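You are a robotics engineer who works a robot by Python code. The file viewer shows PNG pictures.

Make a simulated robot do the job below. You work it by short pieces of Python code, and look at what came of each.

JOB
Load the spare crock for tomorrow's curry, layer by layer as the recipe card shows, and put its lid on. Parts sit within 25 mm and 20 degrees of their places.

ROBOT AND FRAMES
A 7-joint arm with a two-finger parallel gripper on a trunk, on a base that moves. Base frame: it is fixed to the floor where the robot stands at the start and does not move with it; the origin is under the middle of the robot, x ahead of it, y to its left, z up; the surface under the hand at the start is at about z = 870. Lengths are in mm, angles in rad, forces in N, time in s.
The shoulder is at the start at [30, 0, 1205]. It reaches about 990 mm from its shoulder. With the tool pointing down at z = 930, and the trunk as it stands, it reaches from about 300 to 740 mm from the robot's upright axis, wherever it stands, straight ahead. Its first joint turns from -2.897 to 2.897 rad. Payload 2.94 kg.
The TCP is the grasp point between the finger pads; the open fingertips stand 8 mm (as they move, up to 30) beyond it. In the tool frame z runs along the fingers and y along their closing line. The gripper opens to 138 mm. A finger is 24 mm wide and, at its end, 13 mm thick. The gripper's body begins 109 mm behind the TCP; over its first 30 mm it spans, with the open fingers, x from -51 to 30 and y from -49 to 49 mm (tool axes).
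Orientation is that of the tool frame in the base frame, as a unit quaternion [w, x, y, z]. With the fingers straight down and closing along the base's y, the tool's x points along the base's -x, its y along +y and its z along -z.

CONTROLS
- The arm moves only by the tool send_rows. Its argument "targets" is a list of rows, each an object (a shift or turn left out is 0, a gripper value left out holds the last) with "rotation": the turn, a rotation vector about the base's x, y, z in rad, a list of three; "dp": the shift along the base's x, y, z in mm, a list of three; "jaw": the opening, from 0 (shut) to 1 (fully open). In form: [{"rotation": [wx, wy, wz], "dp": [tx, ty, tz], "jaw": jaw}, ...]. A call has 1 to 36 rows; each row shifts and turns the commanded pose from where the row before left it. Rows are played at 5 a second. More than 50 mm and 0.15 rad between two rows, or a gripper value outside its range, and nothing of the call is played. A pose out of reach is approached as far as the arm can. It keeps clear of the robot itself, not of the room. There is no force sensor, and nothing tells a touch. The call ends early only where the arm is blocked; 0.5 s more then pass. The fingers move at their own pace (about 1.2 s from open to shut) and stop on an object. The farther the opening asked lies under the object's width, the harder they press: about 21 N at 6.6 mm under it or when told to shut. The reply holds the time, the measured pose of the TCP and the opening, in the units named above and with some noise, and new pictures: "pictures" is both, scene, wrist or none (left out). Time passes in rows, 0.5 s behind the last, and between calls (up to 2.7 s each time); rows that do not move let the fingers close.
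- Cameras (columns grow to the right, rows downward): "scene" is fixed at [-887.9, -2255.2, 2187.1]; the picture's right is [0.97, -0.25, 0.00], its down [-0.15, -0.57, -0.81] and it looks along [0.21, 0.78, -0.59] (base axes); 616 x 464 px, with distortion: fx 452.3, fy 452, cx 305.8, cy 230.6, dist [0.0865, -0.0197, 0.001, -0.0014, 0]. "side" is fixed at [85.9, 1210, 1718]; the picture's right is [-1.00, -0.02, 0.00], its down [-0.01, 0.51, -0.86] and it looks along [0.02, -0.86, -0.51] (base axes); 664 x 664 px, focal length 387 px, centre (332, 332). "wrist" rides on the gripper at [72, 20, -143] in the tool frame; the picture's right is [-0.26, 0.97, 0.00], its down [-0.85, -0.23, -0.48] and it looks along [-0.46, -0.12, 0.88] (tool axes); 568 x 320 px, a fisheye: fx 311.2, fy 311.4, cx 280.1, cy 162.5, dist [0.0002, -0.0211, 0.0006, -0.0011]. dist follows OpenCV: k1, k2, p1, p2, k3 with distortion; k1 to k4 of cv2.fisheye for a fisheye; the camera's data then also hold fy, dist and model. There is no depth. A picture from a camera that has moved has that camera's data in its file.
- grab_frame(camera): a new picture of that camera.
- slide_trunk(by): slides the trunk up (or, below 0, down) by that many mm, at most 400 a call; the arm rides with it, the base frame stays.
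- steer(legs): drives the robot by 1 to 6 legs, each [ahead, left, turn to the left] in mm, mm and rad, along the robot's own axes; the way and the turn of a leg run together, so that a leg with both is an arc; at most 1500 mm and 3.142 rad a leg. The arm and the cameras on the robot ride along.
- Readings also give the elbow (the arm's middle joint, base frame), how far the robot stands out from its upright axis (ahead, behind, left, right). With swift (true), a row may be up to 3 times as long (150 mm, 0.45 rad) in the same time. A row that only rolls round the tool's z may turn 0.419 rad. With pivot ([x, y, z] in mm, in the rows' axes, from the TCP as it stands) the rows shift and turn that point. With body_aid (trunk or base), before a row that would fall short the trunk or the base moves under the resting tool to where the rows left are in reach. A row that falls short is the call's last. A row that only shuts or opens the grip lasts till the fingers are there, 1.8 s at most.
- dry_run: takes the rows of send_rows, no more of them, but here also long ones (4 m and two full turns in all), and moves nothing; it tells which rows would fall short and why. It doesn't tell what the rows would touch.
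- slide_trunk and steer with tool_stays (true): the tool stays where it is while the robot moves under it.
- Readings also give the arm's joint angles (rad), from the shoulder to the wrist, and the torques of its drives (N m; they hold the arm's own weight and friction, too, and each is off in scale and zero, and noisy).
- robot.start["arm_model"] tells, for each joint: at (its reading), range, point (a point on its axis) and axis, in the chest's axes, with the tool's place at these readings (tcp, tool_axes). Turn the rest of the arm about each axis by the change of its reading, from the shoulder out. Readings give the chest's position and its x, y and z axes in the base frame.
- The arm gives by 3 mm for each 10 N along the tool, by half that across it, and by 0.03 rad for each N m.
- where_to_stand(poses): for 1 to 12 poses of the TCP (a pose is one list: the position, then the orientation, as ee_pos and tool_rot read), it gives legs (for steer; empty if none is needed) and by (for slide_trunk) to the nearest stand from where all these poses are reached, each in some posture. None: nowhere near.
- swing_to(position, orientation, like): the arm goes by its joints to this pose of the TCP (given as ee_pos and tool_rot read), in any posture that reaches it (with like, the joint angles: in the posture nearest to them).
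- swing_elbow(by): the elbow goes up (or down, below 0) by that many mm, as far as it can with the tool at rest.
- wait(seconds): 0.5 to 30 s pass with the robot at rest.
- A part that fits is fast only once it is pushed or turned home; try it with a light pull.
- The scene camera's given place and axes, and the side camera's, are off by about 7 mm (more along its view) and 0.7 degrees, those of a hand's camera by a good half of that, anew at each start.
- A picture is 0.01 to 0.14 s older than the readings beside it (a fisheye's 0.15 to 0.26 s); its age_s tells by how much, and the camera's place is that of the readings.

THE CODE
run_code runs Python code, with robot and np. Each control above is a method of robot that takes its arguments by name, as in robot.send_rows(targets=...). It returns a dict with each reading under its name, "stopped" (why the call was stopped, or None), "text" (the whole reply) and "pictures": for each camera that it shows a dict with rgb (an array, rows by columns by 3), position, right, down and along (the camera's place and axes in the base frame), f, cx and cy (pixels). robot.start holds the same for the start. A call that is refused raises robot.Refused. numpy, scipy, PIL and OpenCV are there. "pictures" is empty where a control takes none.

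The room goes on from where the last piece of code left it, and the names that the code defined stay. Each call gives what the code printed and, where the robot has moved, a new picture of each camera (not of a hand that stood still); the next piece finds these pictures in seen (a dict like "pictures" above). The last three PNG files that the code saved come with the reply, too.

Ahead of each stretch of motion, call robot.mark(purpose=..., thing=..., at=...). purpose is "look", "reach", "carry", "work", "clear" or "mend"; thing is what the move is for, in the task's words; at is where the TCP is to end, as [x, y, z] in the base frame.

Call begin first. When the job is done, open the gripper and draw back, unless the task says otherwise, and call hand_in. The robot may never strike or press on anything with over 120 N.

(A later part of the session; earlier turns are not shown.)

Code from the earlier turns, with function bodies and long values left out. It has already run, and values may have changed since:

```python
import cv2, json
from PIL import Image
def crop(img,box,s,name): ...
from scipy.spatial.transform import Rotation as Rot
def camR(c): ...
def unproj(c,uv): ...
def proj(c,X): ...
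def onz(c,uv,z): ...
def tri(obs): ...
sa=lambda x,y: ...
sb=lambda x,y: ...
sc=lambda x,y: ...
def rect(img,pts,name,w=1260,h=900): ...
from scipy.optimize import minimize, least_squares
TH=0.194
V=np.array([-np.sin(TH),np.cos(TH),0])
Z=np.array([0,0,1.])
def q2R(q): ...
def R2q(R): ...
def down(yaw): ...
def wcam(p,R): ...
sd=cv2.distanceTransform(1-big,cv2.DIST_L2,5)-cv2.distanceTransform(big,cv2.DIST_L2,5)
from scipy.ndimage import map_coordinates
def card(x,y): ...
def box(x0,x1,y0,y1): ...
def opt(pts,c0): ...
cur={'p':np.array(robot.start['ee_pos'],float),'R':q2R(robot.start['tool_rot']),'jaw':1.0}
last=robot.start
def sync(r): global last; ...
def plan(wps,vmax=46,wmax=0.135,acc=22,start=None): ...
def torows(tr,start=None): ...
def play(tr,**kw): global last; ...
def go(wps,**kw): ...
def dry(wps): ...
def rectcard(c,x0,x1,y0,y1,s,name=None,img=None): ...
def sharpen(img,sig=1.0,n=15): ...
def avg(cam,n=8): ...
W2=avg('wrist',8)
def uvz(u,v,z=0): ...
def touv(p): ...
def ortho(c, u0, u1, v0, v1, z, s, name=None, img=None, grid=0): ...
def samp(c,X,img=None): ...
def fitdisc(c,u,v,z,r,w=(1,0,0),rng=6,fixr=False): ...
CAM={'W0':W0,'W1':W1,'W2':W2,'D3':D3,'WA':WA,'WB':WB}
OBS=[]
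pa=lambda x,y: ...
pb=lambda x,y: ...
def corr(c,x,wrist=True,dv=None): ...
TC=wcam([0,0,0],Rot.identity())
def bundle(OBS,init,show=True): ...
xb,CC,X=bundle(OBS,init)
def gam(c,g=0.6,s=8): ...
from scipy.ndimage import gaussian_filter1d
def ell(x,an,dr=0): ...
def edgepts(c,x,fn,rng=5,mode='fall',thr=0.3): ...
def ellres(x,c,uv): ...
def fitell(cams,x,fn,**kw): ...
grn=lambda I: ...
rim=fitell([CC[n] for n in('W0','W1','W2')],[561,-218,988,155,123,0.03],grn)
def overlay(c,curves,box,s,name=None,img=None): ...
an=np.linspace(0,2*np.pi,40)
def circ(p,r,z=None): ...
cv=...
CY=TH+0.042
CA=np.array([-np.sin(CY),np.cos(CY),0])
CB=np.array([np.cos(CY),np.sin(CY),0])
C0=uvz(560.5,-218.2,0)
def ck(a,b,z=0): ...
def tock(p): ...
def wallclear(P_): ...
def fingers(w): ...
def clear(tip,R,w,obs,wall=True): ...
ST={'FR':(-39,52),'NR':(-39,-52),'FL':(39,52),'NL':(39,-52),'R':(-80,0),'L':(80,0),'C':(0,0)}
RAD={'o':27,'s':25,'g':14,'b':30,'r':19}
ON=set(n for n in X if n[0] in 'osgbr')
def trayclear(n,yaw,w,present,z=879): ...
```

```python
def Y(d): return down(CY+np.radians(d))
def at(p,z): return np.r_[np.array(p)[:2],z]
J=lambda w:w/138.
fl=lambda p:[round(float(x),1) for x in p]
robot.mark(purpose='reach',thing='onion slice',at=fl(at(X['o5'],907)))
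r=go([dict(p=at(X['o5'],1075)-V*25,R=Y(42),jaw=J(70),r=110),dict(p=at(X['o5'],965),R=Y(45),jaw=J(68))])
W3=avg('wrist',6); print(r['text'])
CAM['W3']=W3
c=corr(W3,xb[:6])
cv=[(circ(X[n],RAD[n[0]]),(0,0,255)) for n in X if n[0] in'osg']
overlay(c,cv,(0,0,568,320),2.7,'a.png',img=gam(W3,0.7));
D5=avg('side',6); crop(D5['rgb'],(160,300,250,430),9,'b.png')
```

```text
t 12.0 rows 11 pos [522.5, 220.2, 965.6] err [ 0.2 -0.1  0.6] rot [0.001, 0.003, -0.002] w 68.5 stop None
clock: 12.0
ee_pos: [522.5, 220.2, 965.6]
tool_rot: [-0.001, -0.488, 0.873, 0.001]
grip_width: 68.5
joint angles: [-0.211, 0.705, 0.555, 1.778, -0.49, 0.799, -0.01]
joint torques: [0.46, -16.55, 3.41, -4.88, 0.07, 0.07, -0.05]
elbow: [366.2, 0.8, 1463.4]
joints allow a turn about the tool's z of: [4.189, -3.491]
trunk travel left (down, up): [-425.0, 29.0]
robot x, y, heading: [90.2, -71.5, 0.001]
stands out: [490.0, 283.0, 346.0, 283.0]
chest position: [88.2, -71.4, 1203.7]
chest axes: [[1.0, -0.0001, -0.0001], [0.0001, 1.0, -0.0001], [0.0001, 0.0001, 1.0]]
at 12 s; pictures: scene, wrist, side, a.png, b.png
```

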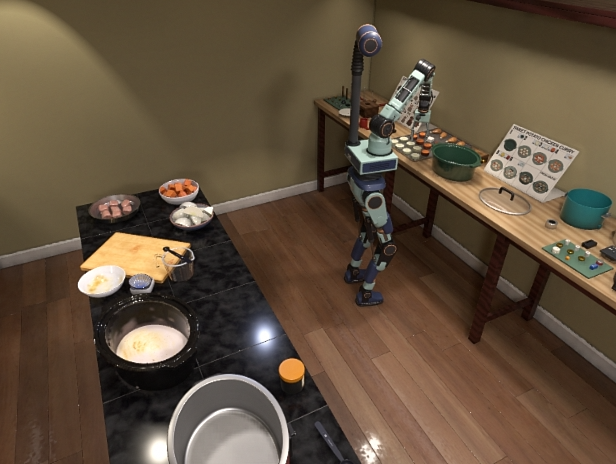

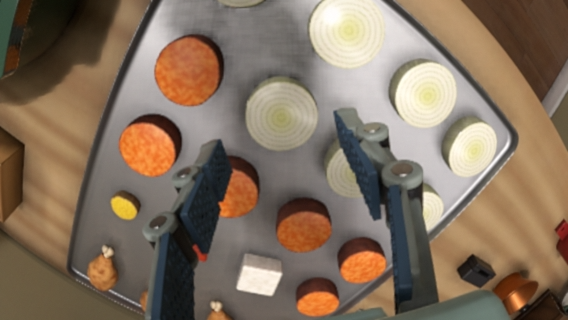

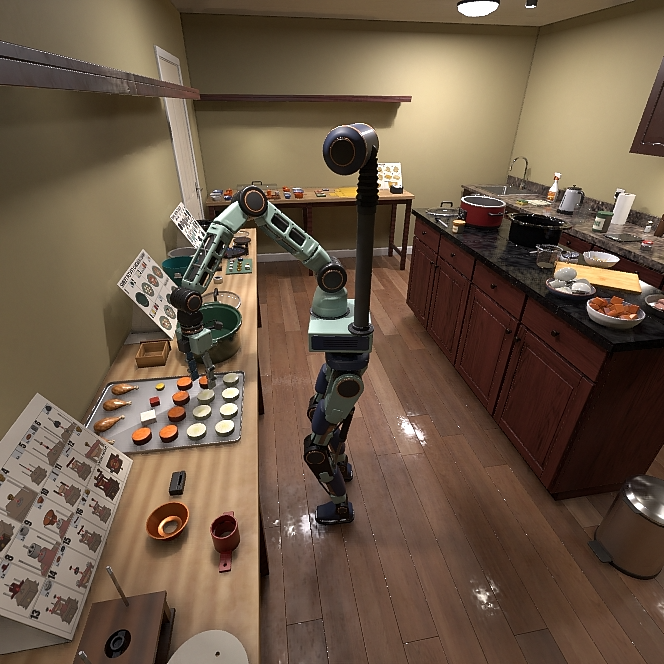

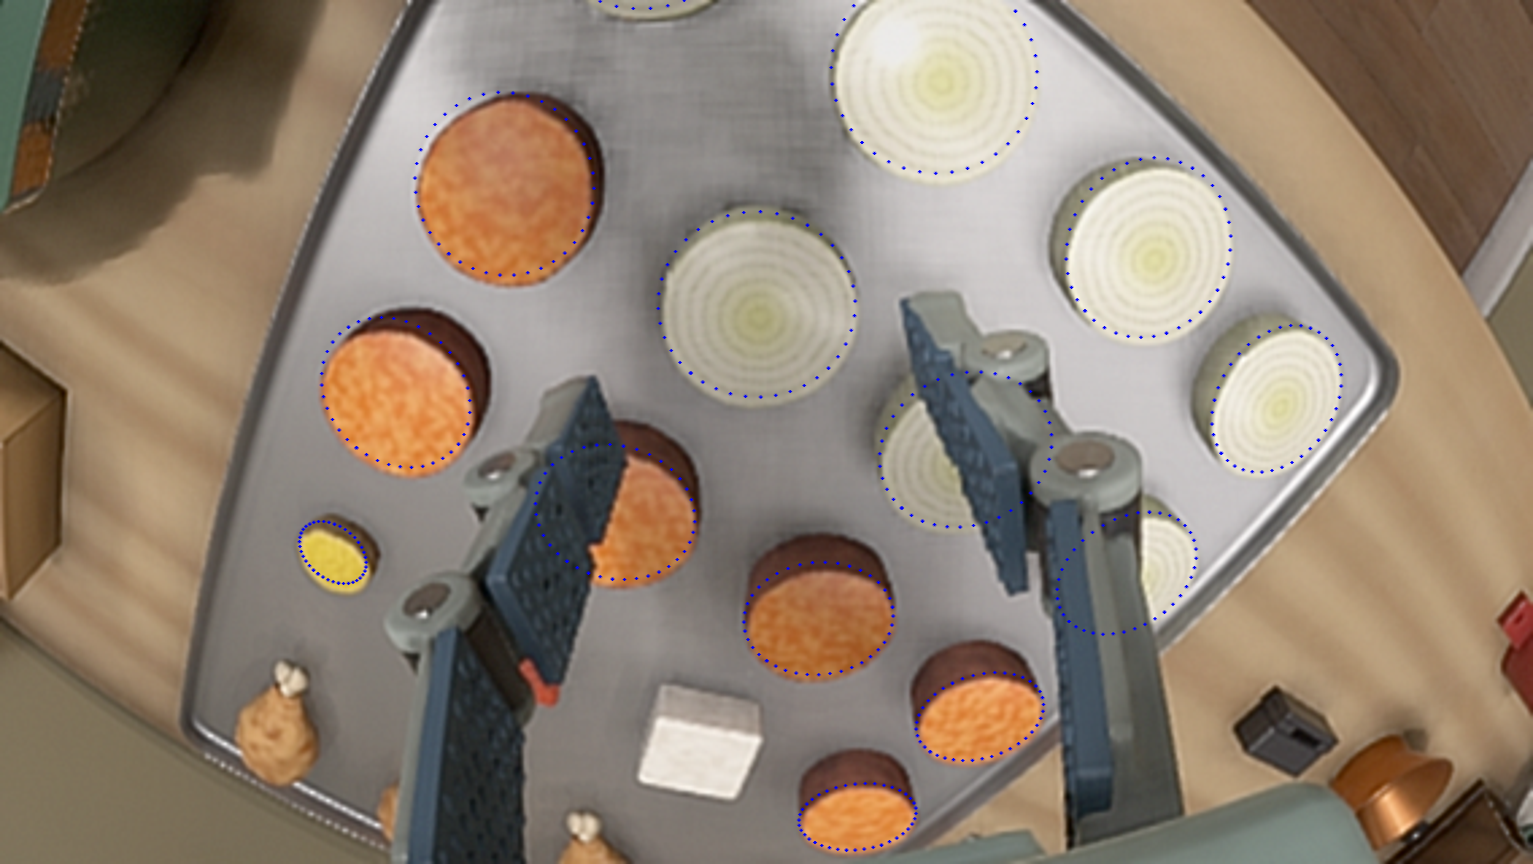

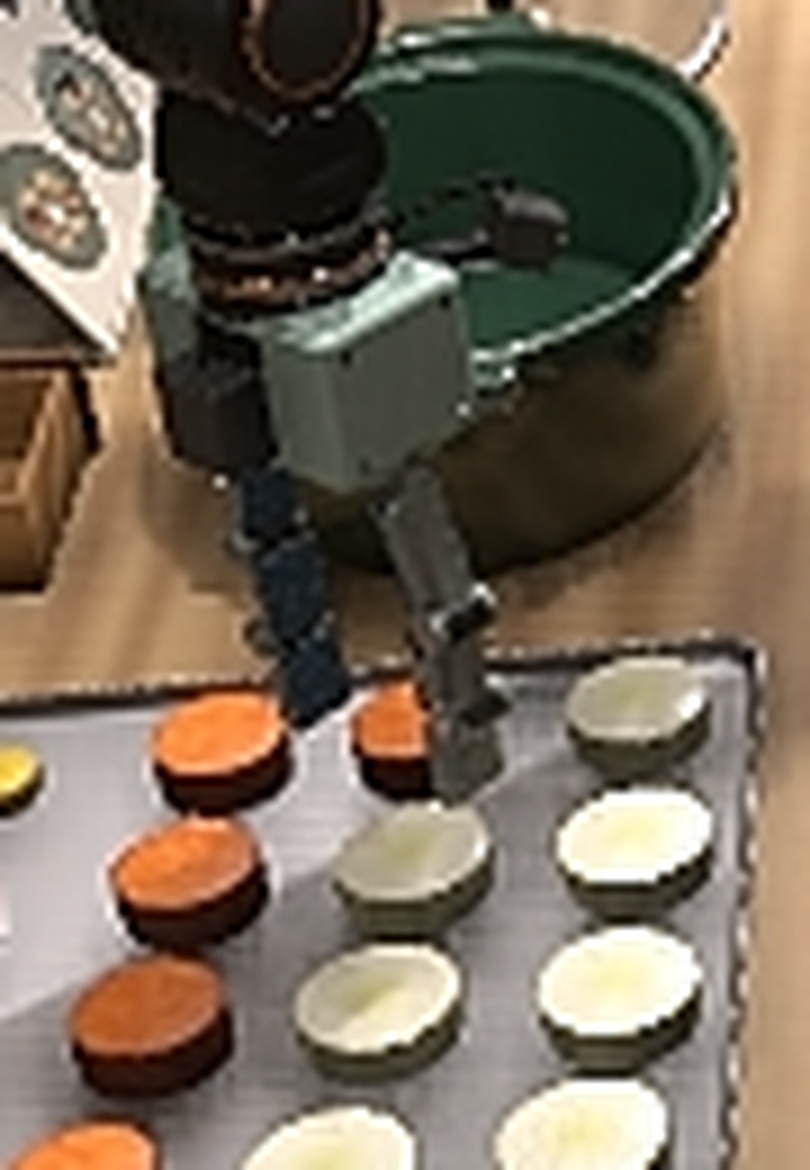

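```python
def addview(n,c,names,sig=0.35,show=False):
    CAM[n]=c; cc=corr(c,xb[:6])
    for k in names:
        q=touv(X[k]); f=fitdisc(cc,q[0],q[1],q[2],RAD[k[0]],w=(1,0,0) if k[0]=='o' else (1,0,-1),rng=4)
        if show: print(k,np.array(f),np.array(f[:2])-q[:2])
        if f[3]>35: OBS.append((n,k,proj(cc,uvz(f[0],f[1],q[2]))[0],sig))
addview('W3',W3,['o2','o3','o4','o5','s1','s2','s4','s5','s6','g'],show=True)
Xo=dict(X)
xb,CC,Xn=bundle(OBS,X); X.update(Xn)
def tipz(c,uvs,w):
    t=corr(TC,xb[:6])
    for (sx,sy),uv in uvs:
        d=unproj(t,uv)[0]; s=(sy*w/2-t['position'][1])/d[1]; s2=(sx*xb[12]-t['position'][0])/d[0]
        print(sx,sy,'by y',t['position']+s*d,'by x',t['position']+s2*d)
sd_=lambda x,y:(x/2.7-.5,y/2.7-.5)
tipz(W3,[((1,-1),sd_(596,376)),((-1,-1),sd_(628,462)),((1,1),sd_(901,301))],68.5)
t=corr(TC,xb[:6])
overlay(t,[(np.array([[sx*11.5,sy*34.25,z+dz] for sx in(-1,1) for sy in(-1,1) for dz in (0,-34,-74)]),col) for z,col in((24,(255,0,0)),(28,(0,255,0)))],(160,90,420,270),5.5,'a.png',img=gam(W3,0.6));
```

```text
o2 [477.1 121.5  26.7  51. ] [1.9 2.7]
o3 [478.2 202.1  26.9  71. ] [1.5 2.8]
o4 [485.5 277.1  27.   72. ] [1.4 2.2]
o5 [557.  117.9  27.1  72. ] [2.  2.3]
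s1 [562.4  41.5  24.7  63. ] [2.5 2.2]
s2 [637.1  38.6  24.9  66. ] [3.1 2.1]
s4 [637.2 194.1  24.7  59. ] [2.5 3. ]
s5 [645.7 276.   24.6  71. ] [2.2 2.8]
s6 [721.3 273.9  24.6  66. ] [2.7 3.1]
g [720.5  36.3  13.9  58. ] [4.3 1.9]
code14:45: RuntimeWarning: invalid value encountered in sqrt
  sdv=np.sqrt(np.diag(np.linalg.inv(f.jac.T@f.jac)))
cost 28.951808357110693 247
wrist [-0.6 -2.3  0.7] [0.0056, -0.0023, 0.0079] [0.4 0.9 1.3] side [-0.4 -1.3  0.4] [-0.0045, 0.0005, 0.0026] pads [ 11.5   6.9 -27.1 -66.6]
pad res [-0.5 -0.2 -1.3 -1.1  0.3 -0.7  0.3 -1.5 -0.2 -1.2  0.3  0.8 -0.8  0.1
 -0.3  1.1  1.5 -0.2  1.1  1.6 -2.2  2. ]
g [717.3  35.4 886. ] [1.4 0.9 2.2]
o1 [480.   35.3 891.9] [0.7 0.8 1.8]
o2 [476.6 120.1 891.9] [0.7 0.8 1.8]
o3 [477.9 200.5 891.9] [0.7 1.  1.8]
o4 [485.3 275.8 891.8] [0.8 1.1 1.8]
o5 [556.2 116.5 891.9] [0.7 0.8 1.8]
o6 [560.4 194.8 891.9] [0.8 1.  1.8]
o7 [566.4 277.8 891.9] [0.8 1.1 1.8]
s1 [561.2  40.5 895.8] [0.7 0.8 1.8]
s2 [635.2  37.5 895.8] [0.8 0.8 1.8]
s3 [635.2 114.9 895.8] [0.8 0.9 1.8]
s4 [636.1 192.3 895.8] [0.8 1.  1.8]
s5 [645.  274.3 895.8] [0.9 1.2 1.8]
s6 [720.4 272.1 895.8] [1.  1.3 1.8]
1 -1 by y [ 10.8 -34.2  26.4] by x [ 11.5 -33.7  24.6]
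-1 -1 by y [-11.7 -34.2  26. ] by x [-11.5 -34.1  25.5]
1 1 by y [11.3 34.2 25.3] by x [11.5 34.2 24.8]
at 12 s; pictures: a.png
```

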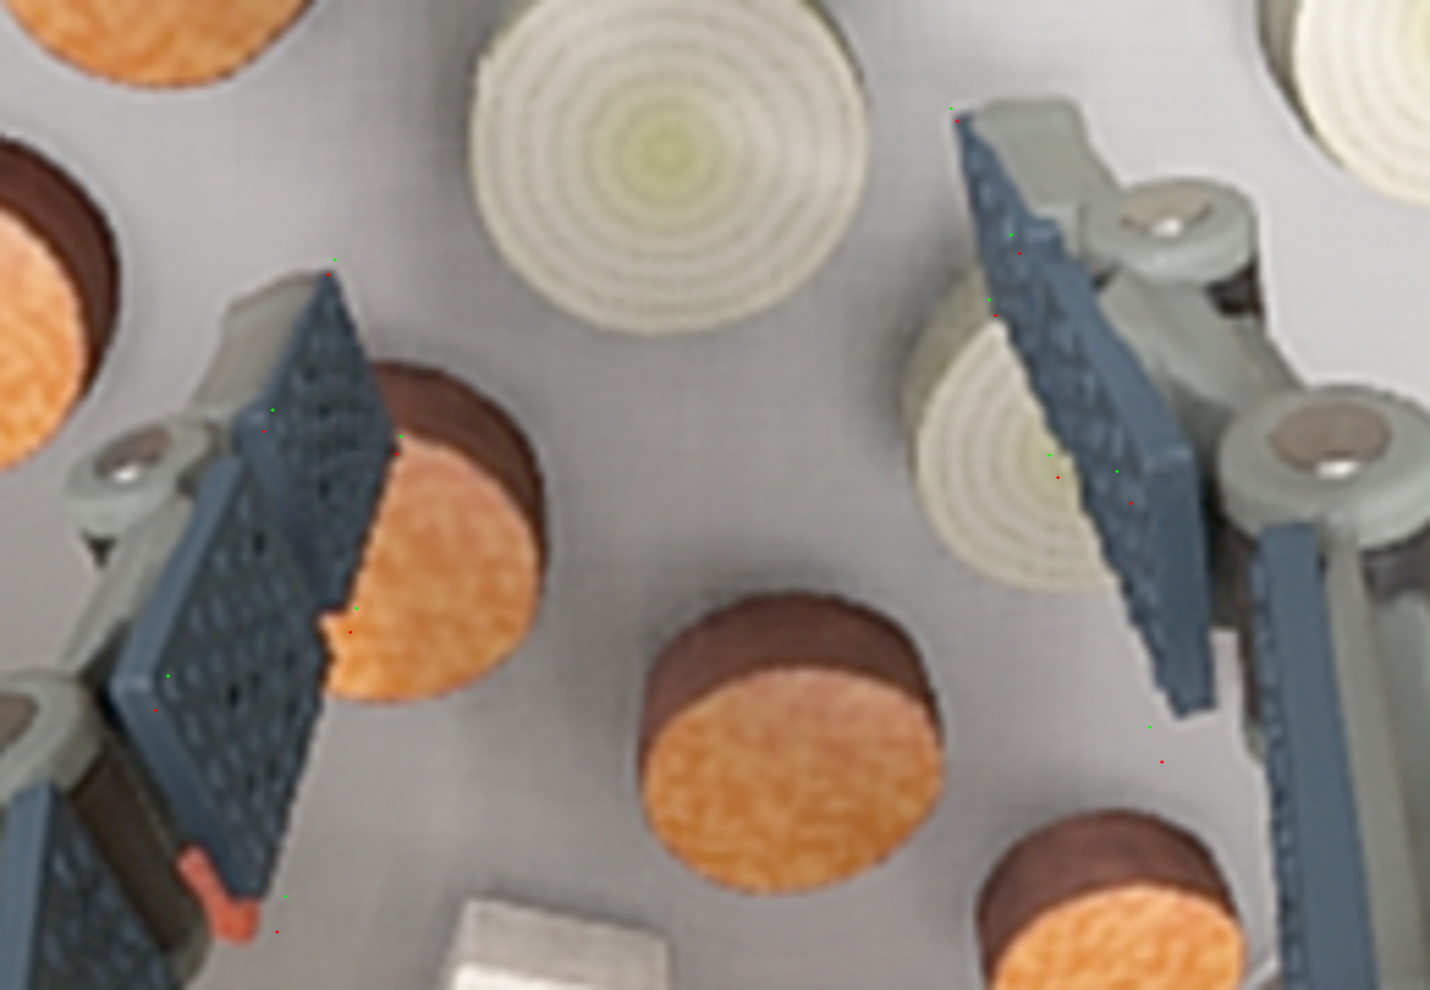

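```python
def tip(w): return 30-90*(1-np.sqrt(1-((w-20)/180)**2))
def grip(w): return [(cur['p'].copy(),cur['R'],J(w))]
def addgrip(tr,w): return tr+[(tr[-1][0],tr[-1][1],J(w))]
def wc(n=3): return corr(avg('wrist',n),xb[:6])
c=corr(W3,xb[:6]); q=touv(X['o5']); f=fitdisc(c,q[0],q[1],q[2],27,rng=4); print(np.array(f), touv(cur['p']), touv(last['ee_pos']))
ZT=876.
tgt=at(uvz(f[0],f[1]),ZT+4+tip(54))
robot.mark(purpose='reach',thing='onion slice',at=fl(tgt))
r=play(addgrip(plan([dict(p=tgt+Z*25),dict(p=tgt,v=14)]),48))
W4=avg('wrist',4); CAM['W4']=W4; print(r['joint torques'])
c=corr(W4,xb[:6])
overlay(c,[(circ(X[n],RAD[n[0]]),(0,0,255)) for n in X if n[0] in'osg'],(0,0,568,320),2.7,'a.png',img=gam(W4,0.7));
D5=avg('side',6); crop(D5['rgb'],(170,360,240,420),14,'b.png')
```

```text
[556.6 118.1  27.   72. ] [555.  115.5 965. ] [555.1 115.3 965.6]
t 13.7 rows 5 pos [522.9, 224.6, 908.4] err [-0.5  1.5  0. ] rot [0.001, 0.003, -0.002] w 47.6 stop None
[0.59, -18.02, 3.33, -4.2, 0.0, -0.01, -0.04]
at 14 s; pictures: scene, wrist, side, a.png, b.png
```

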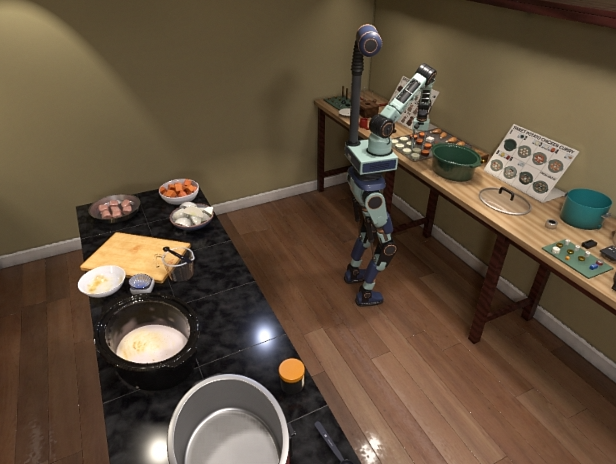

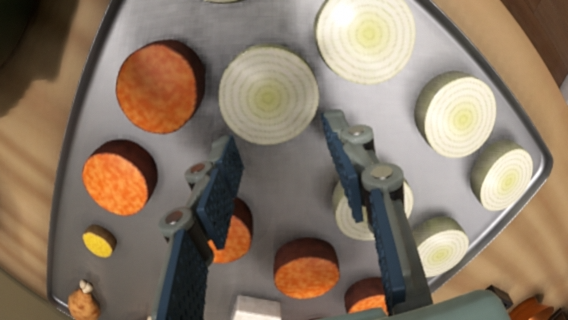

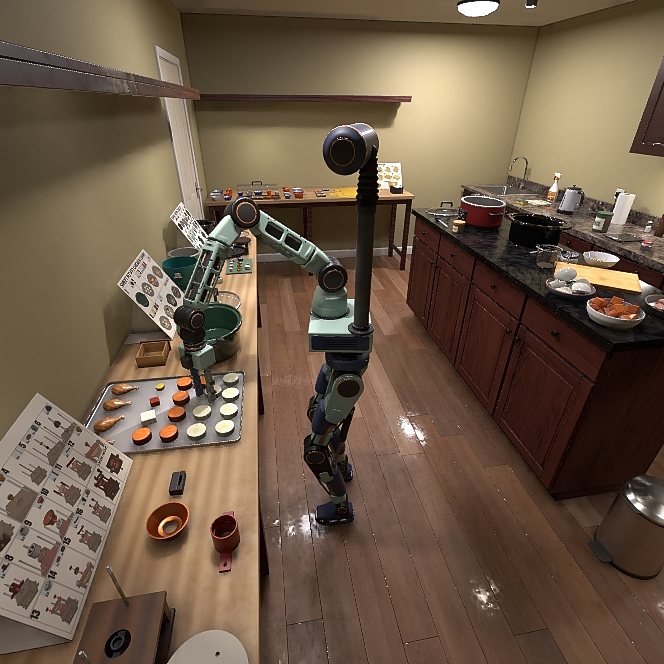

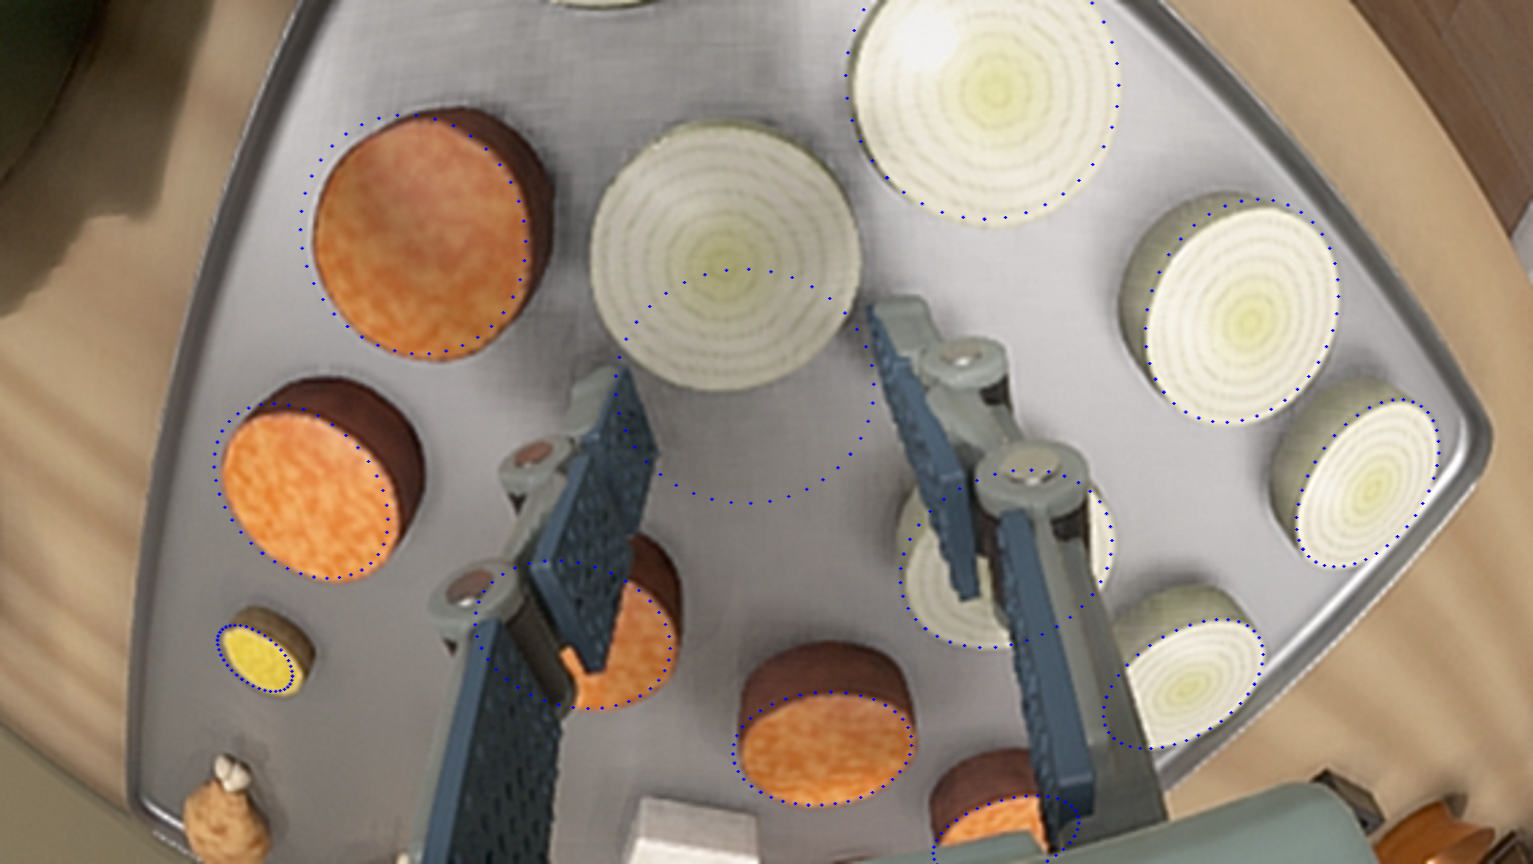

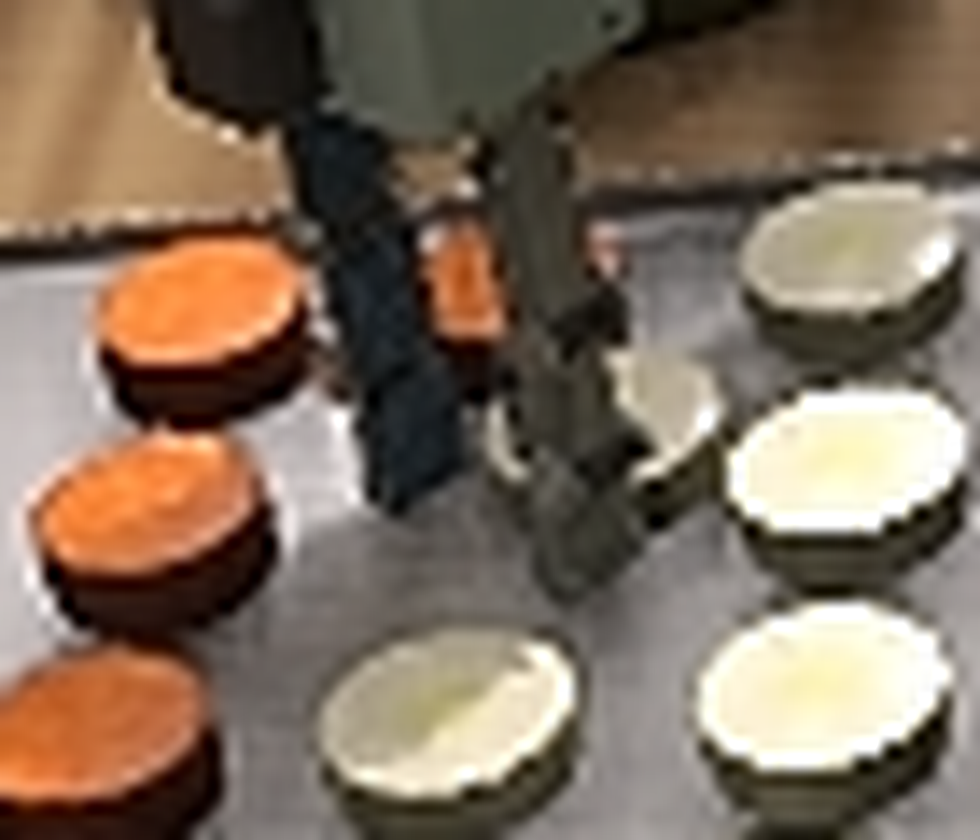

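```python
addview('W4',W4,['o2','o3','o4','o7','s1','s2','s4','g'],show=True)
xb,CC,Xn=bundle(OBS,X); X.update(Xn)
for n in('W3','W4'):
    c=corr(CAM[n],xb[:6]); print(n,'view shift',CC[n]['position']-c['position'],np.round(Rot.from_matrix(camR(CC[n]).T@camR(c)).as_rotvec(),4).tolist())
t=corr(TC,xb[:6]); c=CC['W4']
def cam2tool(c,P_): return (np.array(P_)-c['position'])@camR(c).T@camR(t)+t['position']
print('old onion top in tool frame',cam2tool(c,X['o5']))
g=touv(onz(c,[(268,96)],892)[0]); f=fitdisc(c,g[0],g[1],892,27); print(np.array(f)); o5n=uvz(f[0],f[1],892); print('new',cam2tool(c,o5n))
tipz(W4,[((1,-1),sd_(624,367)),((-1,-1),sd_(658,458)),((1,1),sd_(868,304))],47.6)
p,R=cur['p'],cur['R']
cv=[(p+R.apply([[sx*12,sy*(23.8+d),28.7] for sx in(-1,1) for sy in(-1,1) for d in(0,13)]),(255,0,0)),(circ(X['o5'],27),(0,0,255)),(circ(o5n,27),(0,255,0))]
overlay(corr(D5,xb[6:12]),cv,(180,370,230,415),22,'a.png',img=gam(D5,0.7,0));
overlay(c,cv,(170,20,420,240),5.5,'b.png',img=gam(W4,0.7));
```

```text
o2 [477.2 122.4  26.5  51. ] [0.6 2.3]
o3 [478.6 202.4  26.8  72. ] [0.7 1.9]
o4 [485.8 277.4  27.   57. ] [0.5 1.6]
o7 [566.2 279.2  27.   50. ] [-0.1  1.4]
s1 [561.5  43.6  24.3  62. ] [0.4 3.1]
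s2 [635.1  40.6  24.5  68. ] [-0.1  3. ]
s4 [636.  194.5  24.5  66. ] [-0.2  2.2]
g [716.7  38.6  13.7  56. ] [-0.6  3.2]
cost 33.74130267586852 269
wrist [-0.7 -2.5  0.8] [0.0055, -0.0029, 0.0075] [0.4 0.8 1.2] side [ 0.3 -0.8 -2.3] [-0.0041, 0.0006, 0.0029] pads [ 11.5   7.1 -26.8 -66.3]
pad res [-0.4 -0.1 -1.1 -0.8  0.1 -0.5  0.1 -1.3 -0.  -1.1  0.5  1.1 -1.   0.2
 -0.4  1.3  1.8 -0.2  1.4  1.7 -2.5  2. ]
g [718.1  36.3 884.6] [1.2 0.8 1.8]
o1 [480.1  36.2 890.8] [0.6 0.8 1.6]
o2 [476.6 121.1 890.8] [0.5 0.7 1.6]
o3 [478.  201.8 890.8] [0.6 0.8 1.6]
o4 [485.5 277.3 890.8] [0.6 1.  1.6]
o5 [556.5 117.6 890.8] [0.6 0.7 1.6]
o6 [560.7 196.1 890.8] [0.6 0.8 1.6]
o7 [566.6 279.2 890.8] [0.7 1.  1.6]
s1 [561.5  41.4 894.7] [0.6 0.6 1.6]
s2 [635.7  38.4 894.7] [0.7 0.7 1.6]
s3 [635.6 116.  894.7] [0.7 0.8 1.6]
s4 [636.7 193.6 894.8] [0.7 0.9 1.6]
s5 [645.6 275.8 894.7] [0.8 1.1 1.6]
s6 [721.1 273.5 894.8] [0.9 1.1 1.6]
W3 view shift [ 0.  -0.5 -0.5] [-0.0002, 0.0003, -0.0003]
W4 view shift [-0.  -1.6  0.3] [-0.0002, -0.0, -0.0008]
old onion top in tool frame [ 0.4 -0.8 17.6]
[534.4  96.6  26.8  69. ]
new [30.9  1.2 16.4]
1 -1 by y [ 16.2 -23.8  13.7] by x [ 11.5 -27.3  26.1]
-1 -1 by y [ -6.2 -23.8  14.5] by x [-11.5 -26.6  24.7]
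1 1 by y [ 40.4  23.8 -49.2] by x [11.5 27.4 27.9]
at 14 s; pictures: a.png, b.png
```

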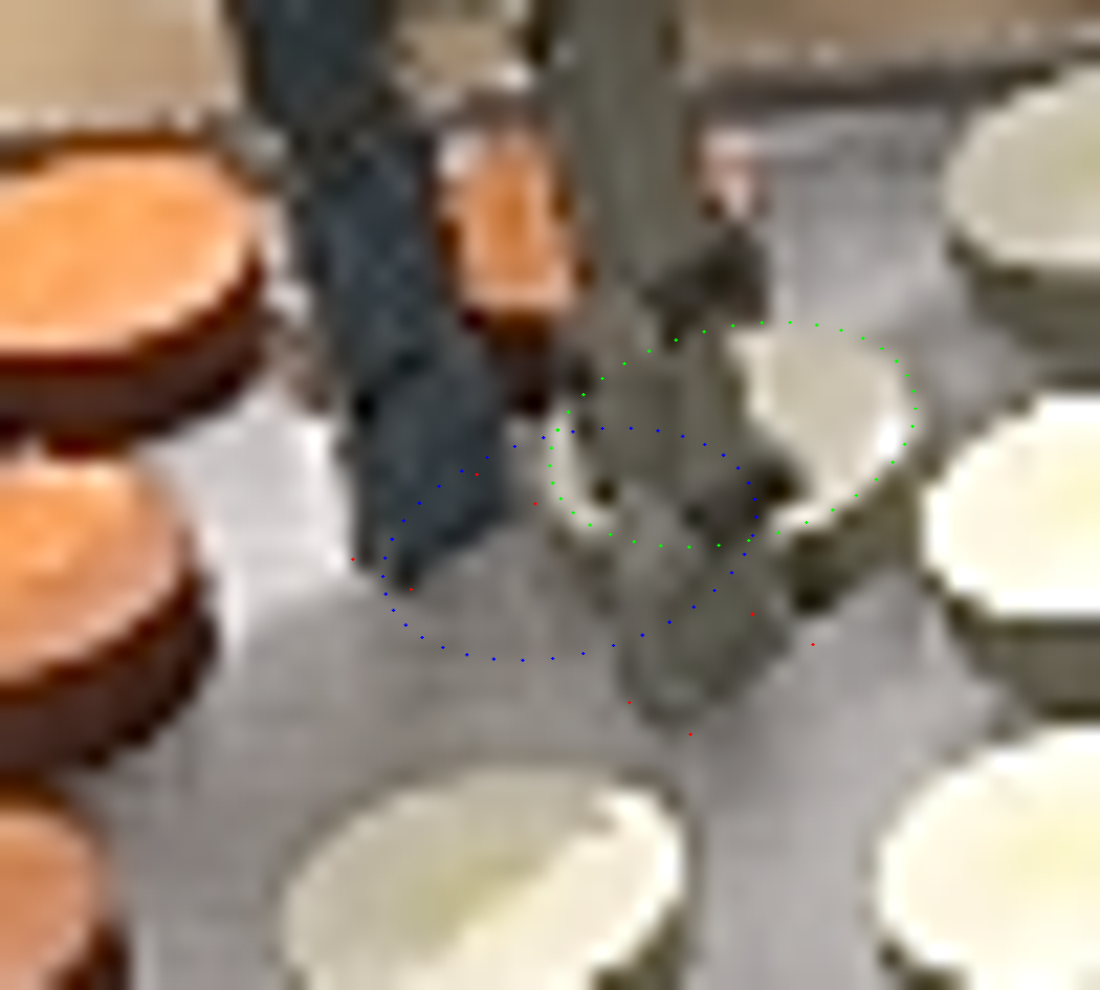

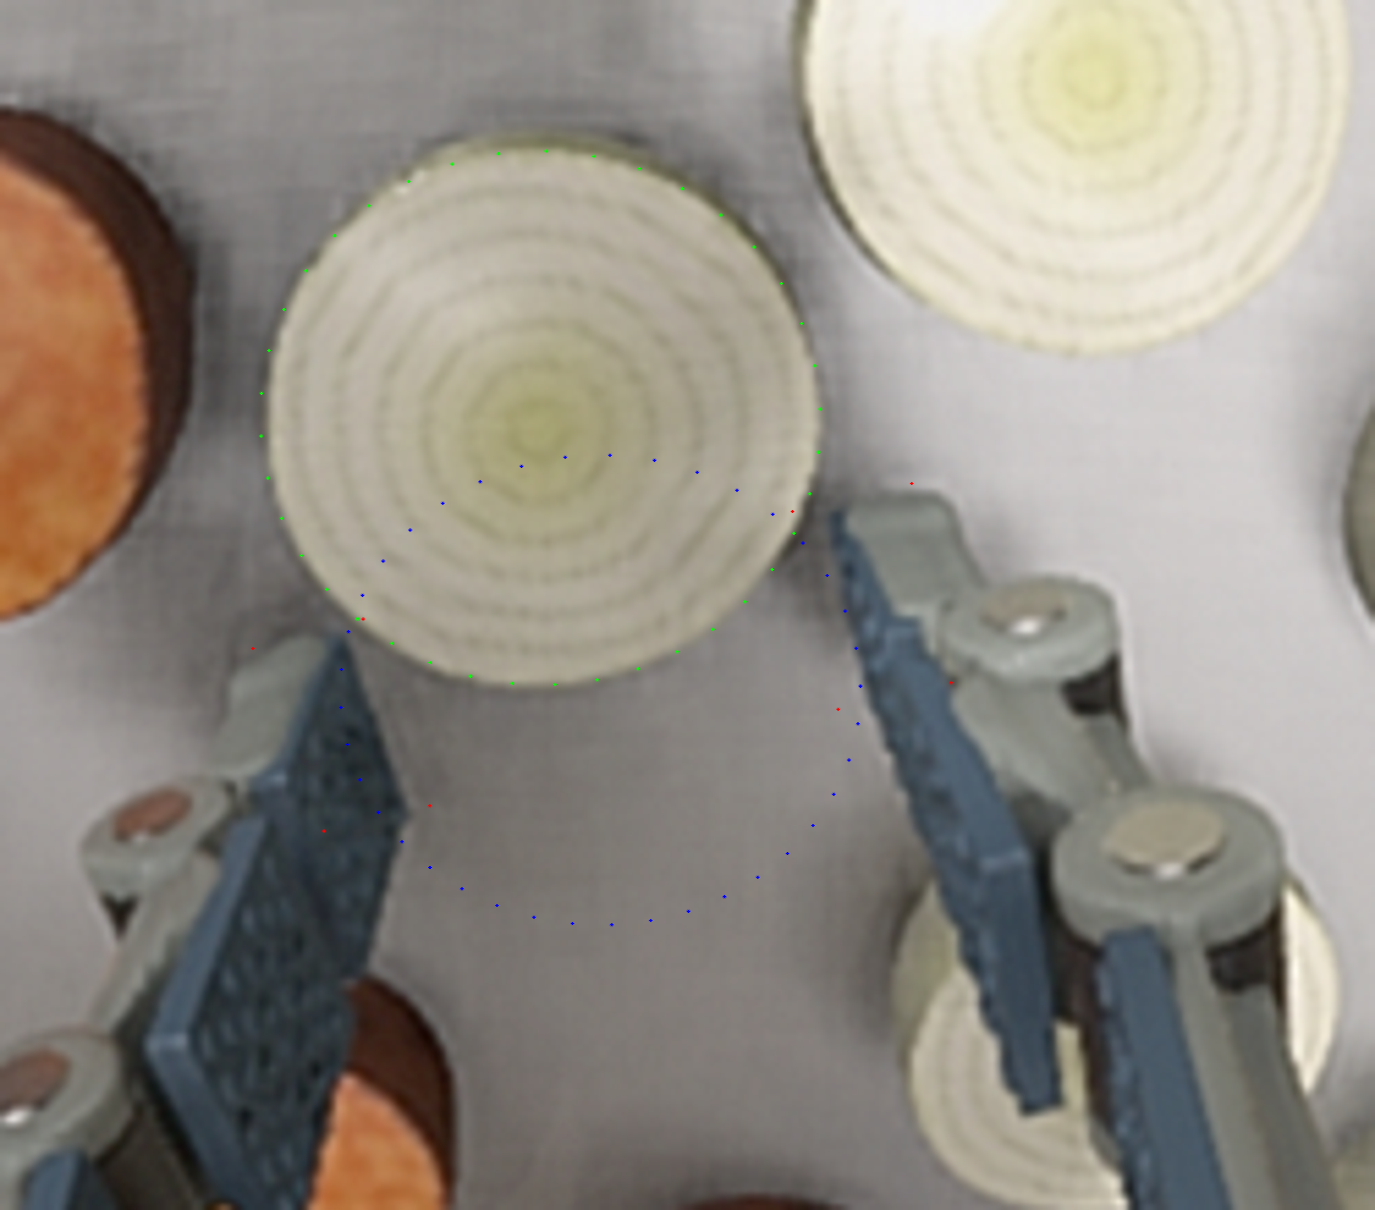

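```python
print(r['text'])
print({k:v for k,v in seen['wrist'].items() if k!='rgb'} if 'wrist' in seen else seen.keys())
r=robot.wait(seconds=0.5); last=r; print(r['text'])
W5=avg('wrist',4); c=corr(W5,xb[:6]); print(W5['age_s'],W5['position']-W4['position'])
overlay(c,cv,(170,20,420,240),5.5,'b.png',img=gam(W5,0.7));
D6=avg('side',6)
overlay(corr(D6,xb[6:12]),cv,(180,350,230,415),18,'a.png',img=gam(D6,0.7,0));
```

```text
clock: 13.7
ee_pos: [522.9, 224.6, 908.4]
tool_rot: [-0.001, -0.488, 0.873, 0.001]
grip_width: 47.6
joint angles: [-0.265, 0.813, 0.485, 1.772, -0.548, 0.698, 0.033]
joint torques: [0.59, -18.02, 3.33, -4.2, 0.0, -0.01, -0.04]
elbow: [387.7, 16.4, 1427.8]
joints allow a turn about the tool's z of: [4.189, -3.491]
trunk travel left (down, up): [-425.0, 29.0]
robot x, y, heading: [90.2, -71.5, 0.001]
stands out: [491.0, 283.0, 349.0, 283.0]
chest position: [88.1, -71.5, 1203.7]
chest axes: [[1.0, -0.0001, 0.0], [0.0001, 1.0, 0.0], [0.0, 0.0, 1.0]]
{'position': array([ 468.1,  173.1, 1051.4]), 'right': array([-0.7,  0.7,  0. ]), 'down': array([0.6, 0.6, 0.5]), 'along': array([ 0.3,  0.3, -0.9]), 'f': 311.2, 'cx': 280.1, 'cy': 162.5, 'fy': 311.4, 'dist': array([ 0., -0.,  0., -0.]), 'model': 'fisheye', 'age_s': 0.198}
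clock: 14.2
ee_pos: [523.0, 224.6, 908.4]
tool_rot: [-0.001, -0.488, 0.873, 0.001]
grip_width: 47.6
joint angles: [-0.265, 0.812, 0.485, 1.772, -0.548, 0.698, 0.033]
joint torques: [0.65, -17.86, 3.21, -4.03, 0.03, 0.0, -0.04]
elbow: [384.9, 16.9, 1428.3]
trunk travel left (down, up): [-425.0, 29.0]
robot x, y, heading: [90.2, -71.5, 0.001]
stands out: [491.0, 283.0, 349.0, 283.0]
chest position: [88.1, -71.5, 1203.7]
chest axes: [[1.0, -0.0001, 0.0], [0.0001, 1.0, 0.0], [0.0, 0.0, 1.0]]
0.208 [0. 0. 0.]
at 14 s; pictures: scene, wrist, side, b.png, a.png
```

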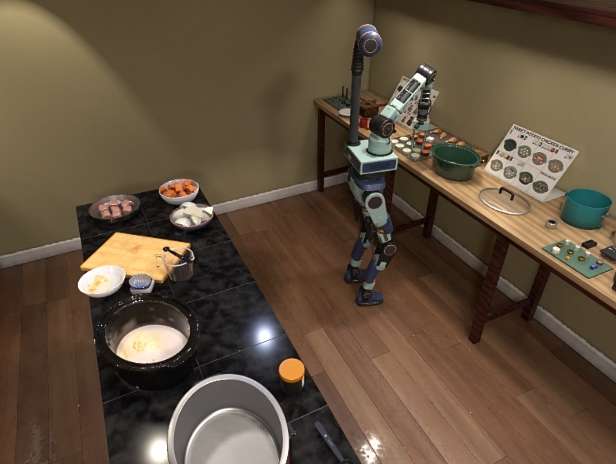

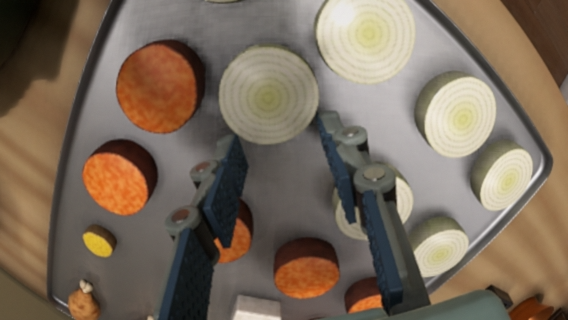

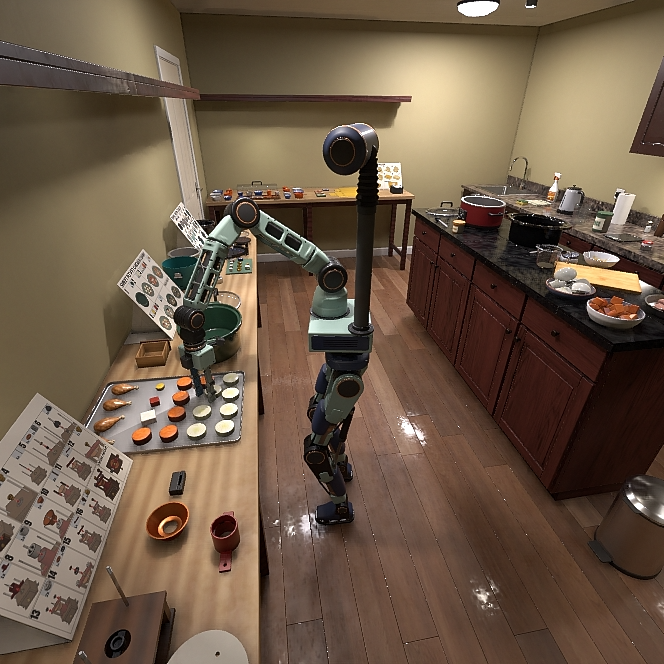

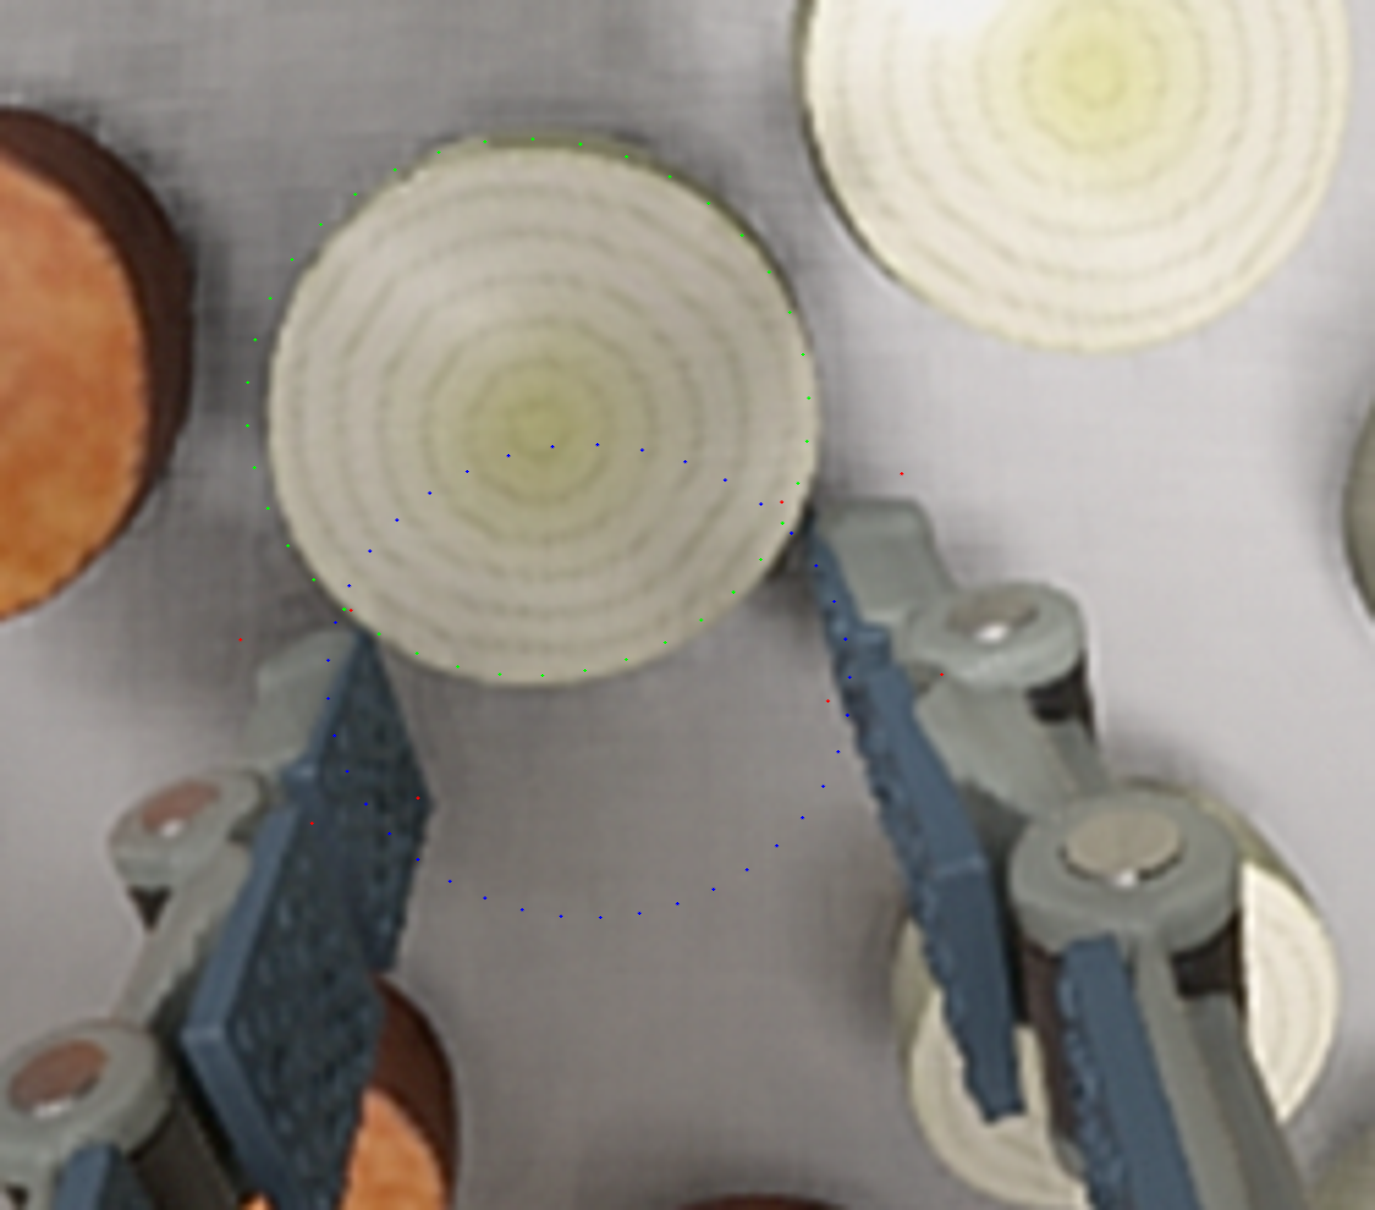

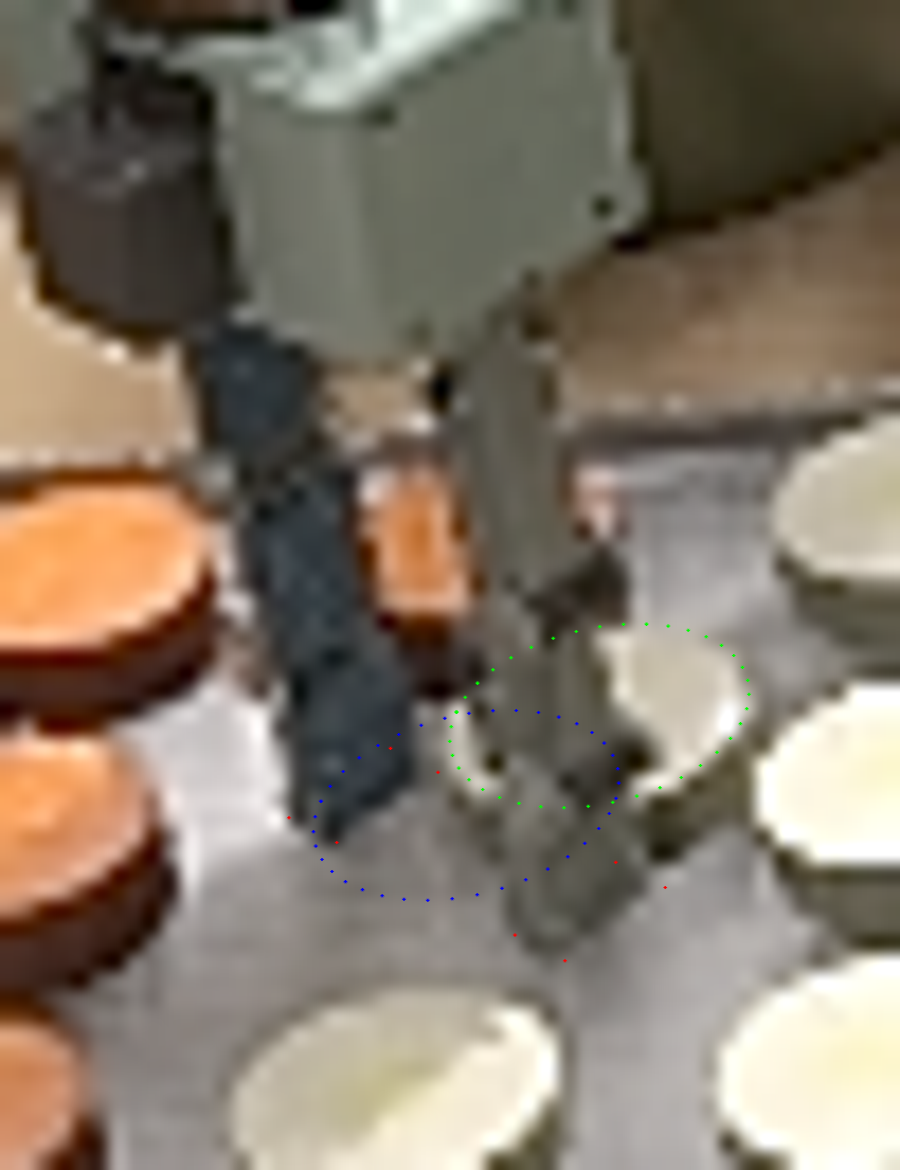

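```python
OBS=[o for o in OBS if o[1]!='o5' or True]
X['o8']=at(o5n,X['o5'][2]); ON.discard('o5'); ON.add('o8')
c=CC['W4']; g=touv(X['o8']); f=fitdisc(c,g[0],g[1],g[2],27); print(np.array(f)); X['o8']=uvz(f[0],f[1],g[2])
print({y:round(trayclear('o8',y,68,ON)) for y in range(0,180,5)})
tipz(W5,[((1,-1),(170+368/5.5-.5,20+628/5.5-.5)),((-1,-1),(170+432/5.5-.5,20+800/5.5-.5)),((1,1),(170+806/5.5-.5,20+516/5.5-.5))],47.6)
```

```text
[534.7  96.7  27.   71. ]
{0: -9, 5: -11, 10: -12, 15: -11, 20: -11, 25: -10, 30: -11, 35: -12, 40: -12, 45: -12, 50: -13, 55: -12, 60: -11, 65: -11, 70: -11, 75: -12, 80: -13, 85: -11, 90: -9, 95: -6, 100: -2, 105: 2, 110: 6, 115: 7, 120: 6, 125: 6, 130: 7, 135: 8, 140: 7, 145: 6, 150: 6, 155: 6, 160: 5, 165: 1, 170: -3, 175: -6}
1 -1 by y [ 11.3 -23.8  27.1] by x [ 11.5 -23.7  26.5]
-1 -1 by y [-11.4 -23.8  28.6] by x [-11.5 -23.8  28.8]
1 1 by y [20.1 23.8  5. ] by x [11.5 24.5 27.8]
at 14 s; pictures: none, as the robot has not moved
```

```python
ZT=875.
tgt=at(X['o8'],ZT+4+tip(54))
robot.mark(purpose='mend',thing='onion slice',at=fl(tgt))
r=go([dict(p=cur['p']+Z*30,jaw=J(67),r=12),dict(p=tgt+Z*32,R=Y(115),r=12),dict(p=tgt,v=14)])
def intool(c,z,r,w=(1,0,0),g=None):
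    g=touv(cur['p']) if g is None else g
    f=fitdisc(c,g[0],g[1],z,r,w=w); return cam2tool(c,uvz(f[0],f[1],z)),np.array(f)
c=wc(); print(intool(c,891,27))
```

```text
t 17.5 rows 14 pos [505.3, 198.1, 908.1] err [-0.7  0.1  0.7] rot [-0.001, -0.002, 0.001] w 67.4 stop None
(array([-2.5,  0.9, 17.6]), array([532. ,  98.7,  27.5,  37. ]))
at 17 s; pictures: scene, wrist, side
```

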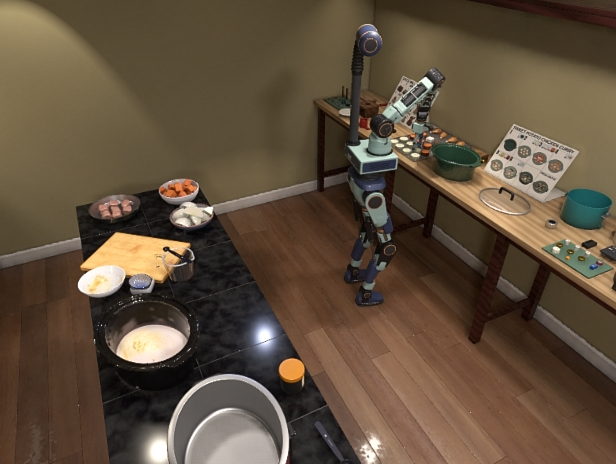

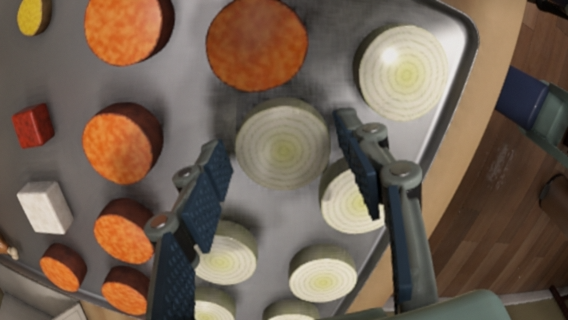

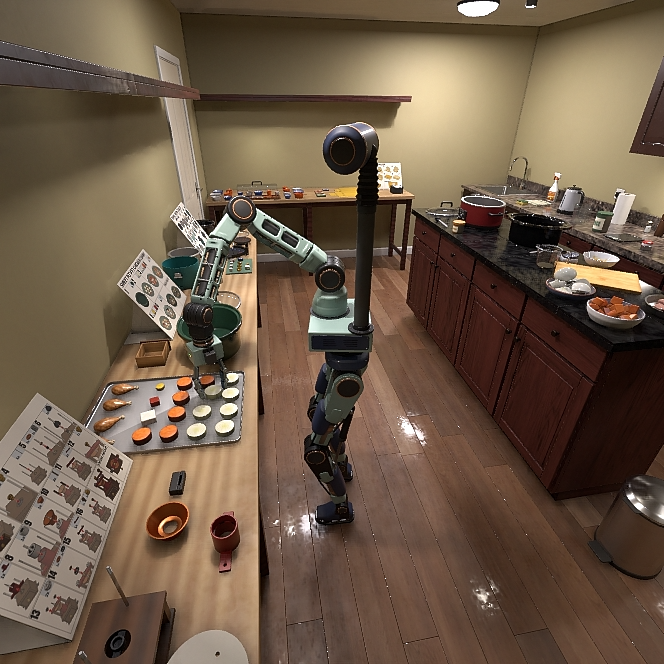

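```python
W6=avg('wrist',3)
r=play(grip(48))
W7=avg('wrist',3); c=corr(W7,xb[:6]); print(intool(c,891,27))
overlay(c,[(circ(X[n],RAD[n[0]]),(0,0,255)) for n in ON if n[0] in'osg'],(0,0,568,320),2.7,'a.png',img=gam(W7,0.7));
```

```text
t 18.0 rows 1 pos [505.5, 198.2, 907.9] err [-0.5  0.2  0.5] rot [-0.001, -0.002, 0.001] w 55.1 stop None
(array([-3.7, -0.3, 17.5]), array([532.5, 100.4,  28.3,  36. ]))
at 18 s; pictures: scene, wrist, side, a.png
```

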